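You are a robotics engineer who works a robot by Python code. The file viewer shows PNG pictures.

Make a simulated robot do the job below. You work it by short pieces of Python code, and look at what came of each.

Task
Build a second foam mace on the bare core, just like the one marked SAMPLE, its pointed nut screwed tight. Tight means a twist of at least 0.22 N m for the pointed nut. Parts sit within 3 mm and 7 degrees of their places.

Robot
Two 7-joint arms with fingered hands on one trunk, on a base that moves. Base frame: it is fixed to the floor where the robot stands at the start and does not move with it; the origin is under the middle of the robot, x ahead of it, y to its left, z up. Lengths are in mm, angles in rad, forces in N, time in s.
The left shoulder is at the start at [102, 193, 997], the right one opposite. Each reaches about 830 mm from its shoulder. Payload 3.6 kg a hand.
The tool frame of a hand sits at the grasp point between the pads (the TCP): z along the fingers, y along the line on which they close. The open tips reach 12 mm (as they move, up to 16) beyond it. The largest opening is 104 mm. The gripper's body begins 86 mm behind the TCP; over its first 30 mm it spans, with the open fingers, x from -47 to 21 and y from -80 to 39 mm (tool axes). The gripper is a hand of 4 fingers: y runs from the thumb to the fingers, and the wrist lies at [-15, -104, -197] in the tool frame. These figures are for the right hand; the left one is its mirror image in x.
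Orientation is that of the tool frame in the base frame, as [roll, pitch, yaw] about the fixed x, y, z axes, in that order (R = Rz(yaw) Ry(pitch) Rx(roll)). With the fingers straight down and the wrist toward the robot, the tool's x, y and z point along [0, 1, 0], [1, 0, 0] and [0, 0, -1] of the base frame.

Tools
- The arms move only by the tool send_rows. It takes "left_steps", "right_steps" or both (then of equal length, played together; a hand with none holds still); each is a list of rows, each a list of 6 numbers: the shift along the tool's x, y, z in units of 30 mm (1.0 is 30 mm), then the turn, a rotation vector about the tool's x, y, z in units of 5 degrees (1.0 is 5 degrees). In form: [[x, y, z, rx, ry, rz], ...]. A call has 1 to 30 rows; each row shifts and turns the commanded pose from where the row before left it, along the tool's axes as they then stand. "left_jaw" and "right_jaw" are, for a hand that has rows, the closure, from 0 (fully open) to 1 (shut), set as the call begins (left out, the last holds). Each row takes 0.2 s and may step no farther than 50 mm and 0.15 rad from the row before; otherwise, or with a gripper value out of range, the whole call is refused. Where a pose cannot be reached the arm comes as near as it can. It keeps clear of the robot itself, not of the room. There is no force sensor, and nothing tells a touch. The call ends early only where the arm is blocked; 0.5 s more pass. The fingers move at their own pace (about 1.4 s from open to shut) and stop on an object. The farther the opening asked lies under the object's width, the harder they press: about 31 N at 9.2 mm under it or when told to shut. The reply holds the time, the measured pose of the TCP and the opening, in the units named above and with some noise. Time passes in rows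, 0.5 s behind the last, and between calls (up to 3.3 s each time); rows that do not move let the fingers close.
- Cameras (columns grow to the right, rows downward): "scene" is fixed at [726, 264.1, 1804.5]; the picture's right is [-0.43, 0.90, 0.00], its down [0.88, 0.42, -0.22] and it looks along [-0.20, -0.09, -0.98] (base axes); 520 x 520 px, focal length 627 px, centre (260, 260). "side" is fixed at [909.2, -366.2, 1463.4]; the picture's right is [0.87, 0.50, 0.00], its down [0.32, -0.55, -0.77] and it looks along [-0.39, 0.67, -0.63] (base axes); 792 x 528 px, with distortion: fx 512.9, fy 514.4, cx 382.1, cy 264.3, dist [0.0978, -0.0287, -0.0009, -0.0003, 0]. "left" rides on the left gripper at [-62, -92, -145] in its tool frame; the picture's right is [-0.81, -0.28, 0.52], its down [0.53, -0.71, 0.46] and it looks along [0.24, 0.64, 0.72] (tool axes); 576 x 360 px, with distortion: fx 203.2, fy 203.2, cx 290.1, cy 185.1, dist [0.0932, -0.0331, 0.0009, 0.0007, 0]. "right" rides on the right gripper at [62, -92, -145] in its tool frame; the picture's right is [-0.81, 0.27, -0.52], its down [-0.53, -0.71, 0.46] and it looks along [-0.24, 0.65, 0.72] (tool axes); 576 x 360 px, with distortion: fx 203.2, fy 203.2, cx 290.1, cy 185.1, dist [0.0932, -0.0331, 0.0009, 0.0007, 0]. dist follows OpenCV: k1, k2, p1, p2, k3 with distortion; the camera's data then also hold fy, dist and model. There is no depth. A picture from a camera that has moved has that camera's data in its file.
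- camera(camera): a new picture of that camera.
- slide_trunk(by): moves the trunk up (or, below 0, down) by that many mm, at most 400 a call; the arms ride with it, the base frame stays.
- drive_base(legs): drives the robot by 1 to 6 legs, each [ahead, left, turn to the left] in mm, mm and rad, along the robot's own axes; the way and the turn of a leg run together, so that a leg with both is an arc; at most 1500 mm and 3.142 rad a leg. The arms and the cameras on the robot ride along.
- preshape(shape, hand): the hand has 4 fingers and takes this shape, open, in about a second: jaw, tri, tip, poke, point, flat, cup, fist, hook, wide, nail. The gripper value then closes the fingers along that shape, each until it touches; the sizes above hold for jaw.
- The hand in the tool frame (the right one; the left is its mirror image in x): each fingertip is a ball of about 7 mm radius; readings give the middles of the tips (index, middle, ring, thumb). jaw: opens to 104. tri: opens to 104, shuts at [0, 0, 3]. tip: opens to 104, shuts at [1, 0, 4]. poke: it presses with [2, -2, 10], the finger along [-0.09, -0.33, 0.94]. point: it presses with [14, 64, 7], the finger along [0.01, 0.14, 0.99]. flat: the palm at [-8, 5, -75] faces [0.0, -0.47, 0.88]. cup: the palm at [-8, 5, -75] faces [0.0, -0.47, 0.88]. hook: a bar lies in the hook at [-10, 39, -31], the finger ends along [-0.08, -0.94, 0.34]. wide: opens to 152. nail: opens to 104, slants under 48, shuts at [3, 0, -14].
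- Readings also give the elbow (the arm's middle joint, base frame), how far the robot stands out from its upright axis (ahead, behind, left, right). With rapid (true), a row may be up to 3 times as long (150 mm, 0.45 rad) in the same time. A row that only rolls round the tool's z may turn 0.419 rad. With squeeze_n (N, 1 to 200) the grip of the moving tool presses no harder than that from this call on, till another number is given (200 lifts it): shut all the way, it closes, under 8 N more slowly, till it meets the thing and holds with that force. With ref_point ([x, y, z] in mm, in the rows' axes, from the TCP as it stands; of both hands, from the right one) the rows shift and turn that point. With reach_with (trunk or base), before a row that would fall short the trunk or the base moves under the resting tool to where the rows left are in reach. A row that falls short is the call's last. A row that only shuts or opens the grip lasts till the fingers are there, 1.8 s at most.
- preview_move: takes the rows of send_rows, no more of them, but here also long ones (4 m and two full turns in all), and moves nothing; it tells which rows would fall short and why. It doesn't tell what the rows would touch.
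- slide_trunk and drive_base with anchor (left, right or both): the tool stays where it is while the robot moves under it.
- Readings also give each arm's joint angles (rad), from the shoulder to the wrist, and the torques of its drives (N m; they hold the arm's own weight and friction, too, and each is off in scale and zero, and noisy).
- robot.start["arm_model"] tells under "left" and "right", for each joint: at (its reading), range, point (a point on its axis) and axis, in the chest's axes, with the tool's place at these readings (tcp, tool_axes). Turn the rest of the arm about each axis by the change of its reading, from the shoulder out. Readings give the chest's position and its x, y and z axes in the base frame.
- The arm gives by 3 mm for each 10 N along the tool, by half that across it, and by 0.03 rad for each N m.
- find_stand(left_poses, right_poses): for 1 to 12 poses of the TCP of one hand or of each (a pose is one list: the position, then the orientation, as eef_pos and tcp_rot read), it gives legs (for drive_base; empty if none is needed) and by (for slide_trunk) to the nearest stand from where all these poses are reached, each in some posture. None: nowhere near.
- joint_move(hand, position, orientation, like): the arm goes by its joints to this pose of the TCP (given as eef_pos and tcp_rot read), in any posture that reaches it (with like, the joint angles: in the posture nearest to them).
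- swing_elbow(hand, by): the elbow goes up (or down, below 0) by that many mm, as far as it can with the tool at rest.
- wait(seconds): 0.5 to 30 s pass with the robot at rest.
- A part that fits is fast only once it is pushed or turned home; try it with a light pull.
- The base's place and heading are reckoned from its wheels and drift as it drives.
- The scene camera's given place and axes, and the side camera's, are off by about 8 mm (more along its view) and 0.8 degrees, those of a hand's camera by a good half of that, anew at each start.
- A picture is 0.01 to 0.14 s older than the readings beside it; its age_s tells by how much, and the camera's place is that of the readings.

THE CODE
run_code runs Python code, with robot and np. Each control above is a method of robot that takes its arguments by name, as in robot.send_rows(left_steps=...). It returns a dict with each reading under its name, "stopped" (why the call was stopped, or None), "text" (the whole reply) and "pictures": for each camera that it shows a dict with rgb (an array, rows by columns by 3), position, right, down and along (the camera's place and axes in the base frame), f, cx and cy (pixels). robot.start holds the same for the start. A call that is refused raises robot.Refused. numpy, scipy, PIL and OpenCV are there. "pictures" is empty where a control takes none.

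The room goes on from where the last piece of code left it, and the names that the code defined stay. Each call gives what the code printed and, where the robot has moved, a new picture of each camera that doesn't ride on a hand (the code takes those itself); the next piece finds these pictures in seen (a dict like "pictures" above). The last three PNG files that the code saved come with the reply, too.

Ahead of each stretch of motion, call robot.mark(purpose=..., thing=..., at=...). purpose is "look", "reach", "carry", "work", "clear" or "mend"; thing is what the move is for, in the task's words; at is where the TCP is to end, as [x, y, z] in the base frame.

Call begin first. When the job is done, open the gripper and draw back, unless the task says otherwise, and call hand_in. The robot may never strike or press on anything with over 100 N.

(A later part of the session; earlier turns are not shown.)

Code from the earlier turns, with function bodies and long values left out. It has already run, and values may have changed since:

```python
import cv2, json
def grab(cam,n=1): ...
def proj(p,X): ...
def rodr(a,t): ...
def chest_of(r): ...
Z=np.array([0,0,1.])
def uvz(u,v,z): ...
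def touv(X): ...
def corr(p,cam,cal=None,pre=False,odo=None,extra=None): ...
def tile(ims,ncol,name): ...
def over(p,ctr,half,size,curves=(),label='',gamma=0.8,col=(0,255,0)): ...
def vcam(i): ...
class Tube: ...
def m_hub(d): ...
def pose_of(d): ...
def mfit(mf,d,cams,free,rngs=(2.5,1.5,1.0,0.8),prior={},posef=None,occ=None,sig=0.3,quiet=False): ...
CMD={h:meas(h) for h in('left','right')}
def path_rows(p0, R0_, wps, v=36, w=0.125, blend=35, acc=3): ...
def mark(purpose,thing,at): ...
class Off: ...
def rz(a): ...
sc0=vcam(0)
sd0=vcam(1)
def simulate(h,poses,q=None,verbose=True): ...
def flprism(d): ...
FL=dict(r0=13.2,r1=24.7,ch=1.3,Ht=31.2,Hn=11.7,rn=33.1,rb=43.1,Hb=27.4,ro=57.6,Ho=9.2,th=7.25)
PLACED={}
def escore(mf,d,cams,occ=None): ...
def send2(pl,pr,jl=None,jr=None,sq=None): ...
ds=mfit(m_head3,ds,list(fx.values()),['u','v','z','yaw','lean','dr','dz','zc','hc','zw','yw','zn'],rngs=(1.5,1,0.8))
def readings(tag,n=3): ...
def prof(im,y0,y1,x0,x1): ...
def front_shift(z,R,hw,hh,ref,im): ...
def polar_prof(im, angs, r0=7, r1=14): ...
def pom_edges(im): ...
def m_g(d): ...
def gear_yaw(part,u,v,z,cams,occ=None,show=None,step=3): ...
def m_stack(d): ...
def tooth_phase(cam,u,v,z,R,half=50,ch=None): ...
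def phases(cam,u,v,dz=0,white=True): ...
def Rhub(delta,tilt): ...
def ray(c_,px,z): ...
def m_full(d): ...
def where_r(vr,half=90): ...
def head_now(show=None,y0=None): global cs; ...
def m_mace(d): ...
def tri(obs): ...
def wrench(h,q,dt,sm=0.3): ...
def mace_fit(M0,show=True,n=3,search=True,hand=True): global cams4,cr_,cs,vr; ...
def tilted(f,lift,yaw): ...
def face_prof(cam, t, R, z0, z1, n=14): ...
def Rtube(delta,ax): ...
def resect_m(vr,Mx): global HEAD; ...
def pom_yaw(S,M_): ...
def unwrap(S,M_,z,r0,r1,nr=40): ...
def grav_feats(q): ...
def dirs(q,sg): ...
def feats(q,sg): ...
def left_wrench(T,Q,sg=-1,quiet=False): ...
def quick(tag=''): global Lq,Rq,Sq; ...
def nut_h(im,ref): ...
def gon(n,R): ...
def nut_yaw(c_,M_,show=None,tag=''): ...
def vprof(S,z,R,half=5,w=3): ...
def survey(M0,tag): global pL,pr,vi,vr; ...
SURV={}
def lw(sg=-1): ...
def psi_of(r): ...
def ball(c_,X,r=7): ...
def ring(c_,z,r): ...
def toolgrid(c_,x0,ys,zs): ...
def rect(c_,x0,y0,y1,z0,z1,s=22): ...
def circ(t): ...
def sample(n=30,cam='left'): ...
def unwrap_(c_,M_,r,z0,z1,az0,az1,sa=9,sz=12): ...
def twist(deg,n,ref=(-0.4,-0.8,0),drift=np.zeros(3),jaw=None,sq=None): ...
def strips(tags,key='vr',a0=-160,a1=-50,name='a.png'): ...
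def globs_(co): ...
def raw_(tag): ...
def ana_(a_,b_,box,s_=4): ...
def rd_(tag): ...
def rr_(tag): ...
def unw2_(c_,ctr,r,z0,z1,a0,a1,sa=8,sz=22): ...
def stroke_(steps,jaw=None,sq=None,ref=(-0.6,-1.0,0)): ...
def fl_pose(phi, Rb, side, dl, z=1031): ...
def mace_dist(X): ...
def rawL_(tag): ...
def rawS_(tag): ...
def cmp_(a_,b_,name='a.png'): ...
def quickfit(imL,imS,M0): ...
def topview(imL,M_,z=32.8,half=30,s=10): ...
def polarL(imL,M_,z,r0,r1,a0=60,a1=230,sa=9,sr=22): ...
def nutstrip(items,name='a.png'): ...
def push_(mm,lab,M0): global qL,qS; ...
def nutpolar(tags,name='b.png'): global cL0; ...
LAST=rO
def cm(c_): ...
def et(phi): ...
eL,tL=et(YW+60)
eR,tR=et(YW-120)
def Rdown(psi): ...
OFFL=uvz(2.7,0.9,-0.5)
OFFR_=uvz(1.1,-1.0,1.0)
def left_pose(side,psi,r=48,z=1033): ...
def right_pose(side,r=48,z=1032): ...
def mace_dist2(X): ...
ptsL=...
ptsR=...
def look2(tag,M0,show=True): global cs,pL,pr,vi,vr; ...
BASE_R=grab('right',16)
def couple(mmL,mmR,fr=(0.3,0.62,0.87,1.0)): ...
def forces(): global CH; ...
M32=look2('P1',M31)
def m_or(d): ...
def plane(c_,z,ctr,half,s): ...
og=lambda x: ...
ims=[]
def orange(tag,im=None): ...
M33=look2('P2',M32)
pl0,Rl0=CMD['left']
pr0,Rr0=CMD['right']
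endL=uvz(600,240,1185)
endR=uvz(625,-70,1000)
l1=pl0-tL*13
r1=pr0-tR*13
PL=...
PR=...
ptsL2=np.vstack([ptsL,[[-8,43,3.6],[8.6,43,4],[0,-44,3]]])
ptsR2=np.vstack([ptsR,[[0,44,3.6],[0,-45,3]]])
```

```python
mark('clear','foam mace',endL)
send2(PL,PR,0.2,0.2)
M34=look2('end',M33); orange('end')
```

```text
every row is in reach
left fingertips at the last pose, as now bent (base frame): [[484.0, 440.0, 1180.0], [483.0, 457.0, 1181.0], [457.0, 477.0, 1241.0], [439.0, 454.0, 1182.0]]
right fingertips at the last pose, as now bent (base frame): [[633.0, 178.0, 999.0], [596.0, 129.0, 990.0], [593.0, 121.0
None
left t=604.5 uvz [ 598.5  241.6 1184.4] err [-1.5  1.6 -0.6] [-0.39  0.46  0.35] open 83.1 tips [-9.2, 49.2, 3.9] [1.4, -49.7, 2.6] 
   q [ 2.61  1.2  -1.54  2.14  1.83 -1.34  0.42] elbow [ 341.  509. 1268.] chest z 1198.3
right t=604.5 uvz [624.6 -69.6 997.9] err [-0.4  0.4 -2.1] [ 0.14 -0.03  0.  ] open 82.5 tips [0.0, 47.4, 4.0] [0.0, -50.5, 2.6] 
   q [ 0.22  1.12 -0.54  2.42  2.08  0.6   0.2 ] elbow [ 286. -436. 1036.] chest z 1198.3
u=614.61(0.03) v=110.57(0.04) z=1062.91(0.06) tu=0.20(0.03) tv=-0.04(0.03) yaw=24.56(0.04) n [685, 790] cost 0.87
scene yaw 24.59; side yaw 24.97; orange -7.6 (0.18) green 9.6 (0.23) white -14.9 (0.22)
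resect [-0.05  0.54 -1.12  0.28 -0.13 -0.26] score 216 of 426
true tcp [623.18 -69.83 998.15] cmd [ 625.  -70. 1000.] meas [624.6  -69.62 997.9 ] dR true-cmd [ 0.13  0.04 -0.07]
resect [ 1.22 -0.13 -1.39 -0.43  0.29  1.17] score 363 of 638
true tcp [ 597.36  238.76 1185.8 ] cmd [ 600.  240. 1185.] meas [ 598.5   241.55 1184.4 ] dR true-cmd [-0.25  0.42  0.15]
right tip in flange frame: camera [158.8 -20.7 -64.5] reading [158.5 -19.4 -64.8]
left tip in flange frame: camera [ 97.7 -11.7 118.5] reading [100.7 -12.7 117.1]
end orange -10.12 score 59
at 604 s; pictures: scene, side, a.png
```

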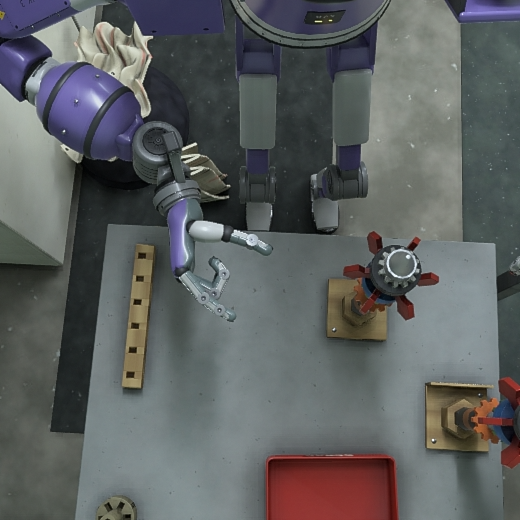

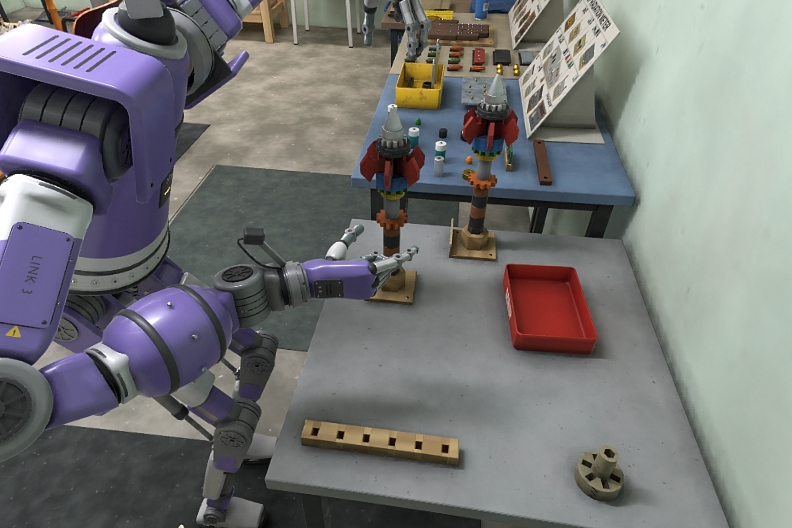

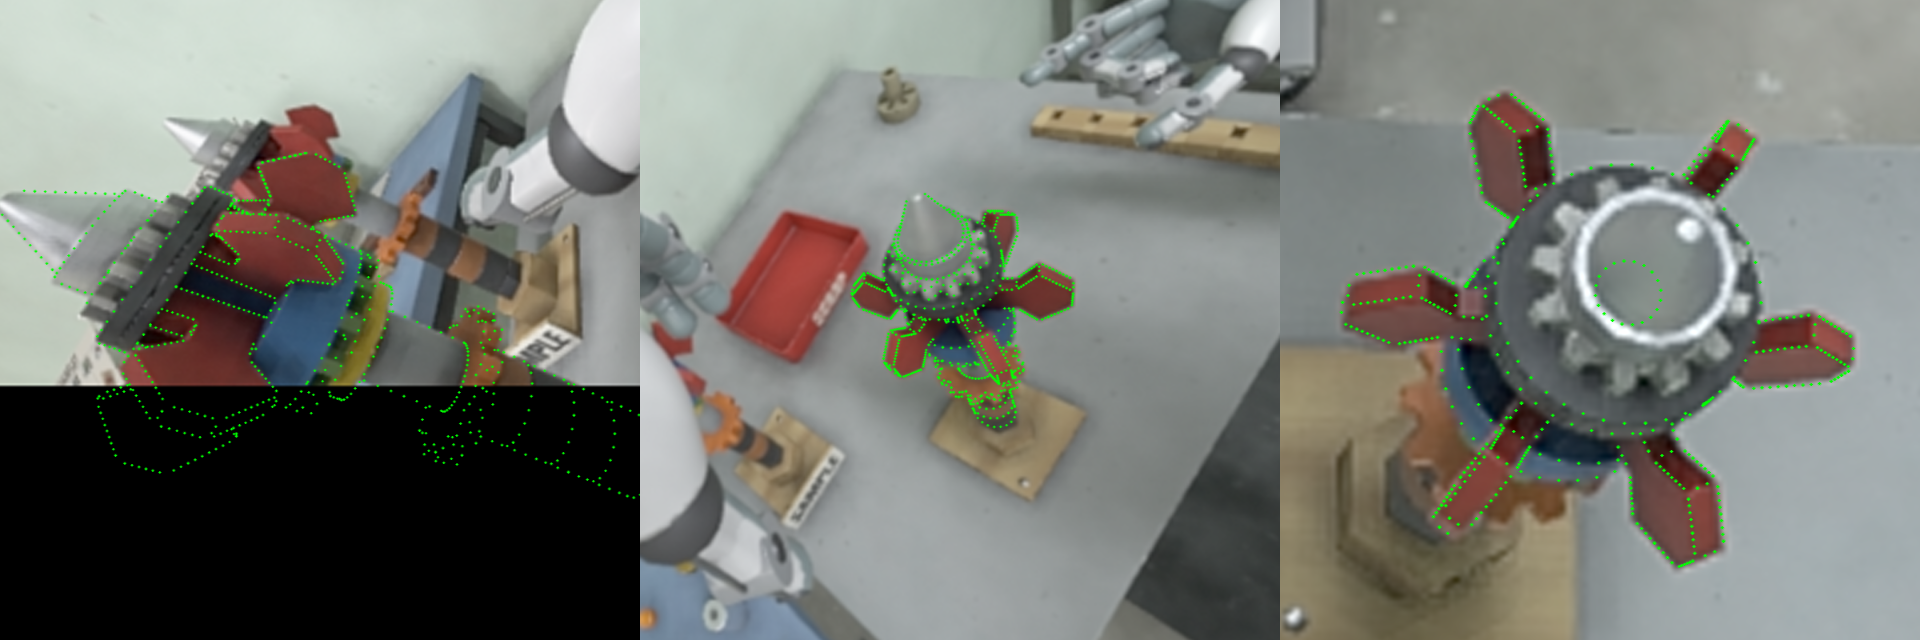

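```python
SCe=corr(grab('scene',16),'scene'); SDe=corr(grab('side',16),'side'); Le=dict(vcam(SURV['end']['vi']),rgb=grab('left',12)['rgb']); Re=dict(vcam(SURV['end']['vr']),rgb=grab('right',12)['rgb'])
def upright(c_,u,v,z0=780,z1=1145,hw=70,s=2.6):
    X0=uvz(u,v,0); d=c_['position']-X0; d[2]=0; d/=np.linalg.norm(d); sx=np.cross(Z,d)
    xx,zz=np.meshgrid(np.arange(-hw,hw,1/s),np.arange(z1,z0,-1/s)); P=X0+np.outer(xx.ravel(),sx)+np.outer(zz.ravel(),Z); uv=proj(c_,P).astype(np.float32)
    im=cv2.remap(np.asarray(c_['rgb'],np.float32),uv[:,0].reshape(xx.shape),uv[:,1].reshape(xx.shape),cv2.INTER_CUBIC); return (255*np.clip(im/255,0,1)**0.75).astype(np.uint8)
tile([upright(SDe,614.6,110.6),upright(SDe,787.4,272.6),upright(Re,614.6,110.6),upright(Re,787.4,272.6)],4,'a.png')
# each flange on its own: sideways, outward and upward shift at the outer part
cams=[cm(SCe),cm(SDe),Le,Re]
for k,ph0 in enumerate(PLACED):
    def m_one(d,ph0=ph0):
        o=list(m_hub(d)[0:1])
        for ph in PLACED:
            me=(ph==ph0); Rz_=rz(ph-30); Rl=rodr([0,1,0],np.radians(d['lean']+(d['fl'] if me else 0)))
            off=np.array([d['dr']+(d['fr'] if me else 0),0,d['dz']+(d['fz'] if me else 0)]); Rs=rz(d['fs'] if me else 0); piv=np.array([19.,0,0])
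            o.append(Off(flprism(FL),np.array([0,0,-d['hs']])+Rz_@(off+piv-Rs@piv),Rz_@Rs@Rl))
        return o+[Tube(d['zc']-d['hc'],d['zc'],29.5,7.3),Tube(-d['h'],-d['hs'],d['Ro'])]
    d=mfit(m_one,dict(M34,fl=0,fr=0,fz=0,fs=0),cams,['fr','fz','fs'],rngs=(2,1.2,0.9),quiet=True,prior=dict(fr=2,fz=2,fs=5))
    print('flange at %4.0f: out %.1f up %.1f skew %.1f deg'%(M34['yaw']+ph0-30,d['fr'],d['fz'],d['fs']))
d=mfit(m_mace,M34,cams,['gap','zw','zc'],rngs=(1.5,1.0),prior=dict(gap=2,zw=2,zc=2)); print('sample zw',ds['zw'],'zn',ds['zn'],'zc',ds['zc'])
tile([ana_(np.asarray(sc0['rgb'],np.float32),np.asarray(SCe['rgb'],np.float32),(60,200,520,520),2),ana_(np.asarray(sd0['rgb'],np.float32),np.asarray(SDe['rgb'],np.float32),(260,60,720,520),640/460)],2,'b.png')
```

```text
flange at  -35: out -0.1 up -0.3 skew -1.1 deg
flange at  -95: out -0.5 up 0.0 skew 1.7 deg
flange at   25: out 0.1 up 0.0 skew -0.6 deg
flange at  145: out -0.4 up 0.3 skew -0.7 deg
flange at -155: out 0.0 up -0.0 skew 0.3 deg
flange at   85: out -0.1 up 0.2 skew 1.0 deg
gap=0.42(0.11) zw=17.69(0.09) zc=7.71(0.06) n [704, 816, 675, 479] cost 0.95
sample zw 18.013447933763825 zn 18.47710329406464 zc 6.827579523263005
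at 604 s; pictures: a.png, b.png
```

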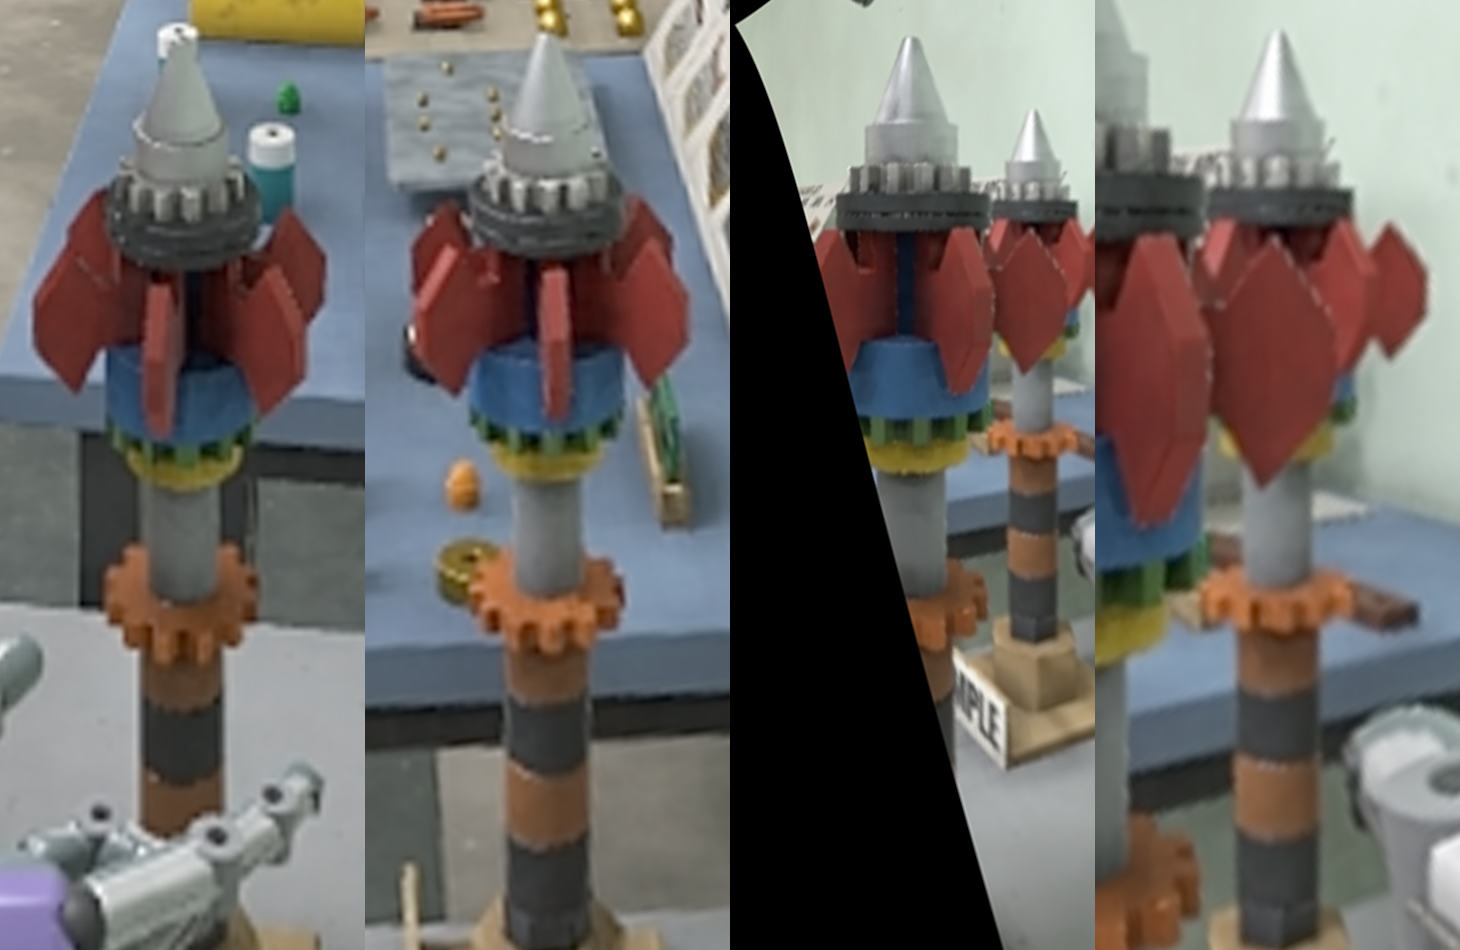

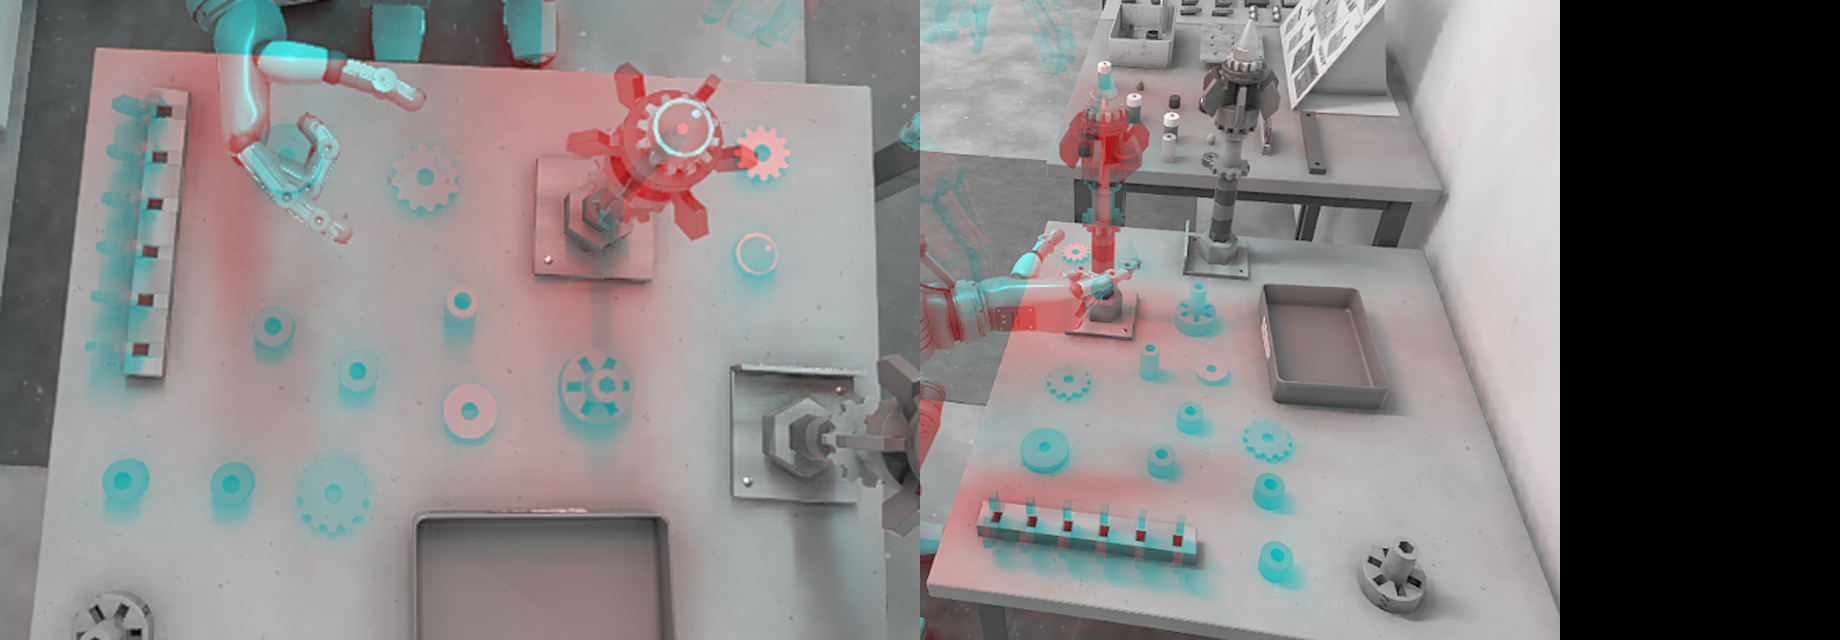

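Request:
hand_in()

```text
Handed in.
```

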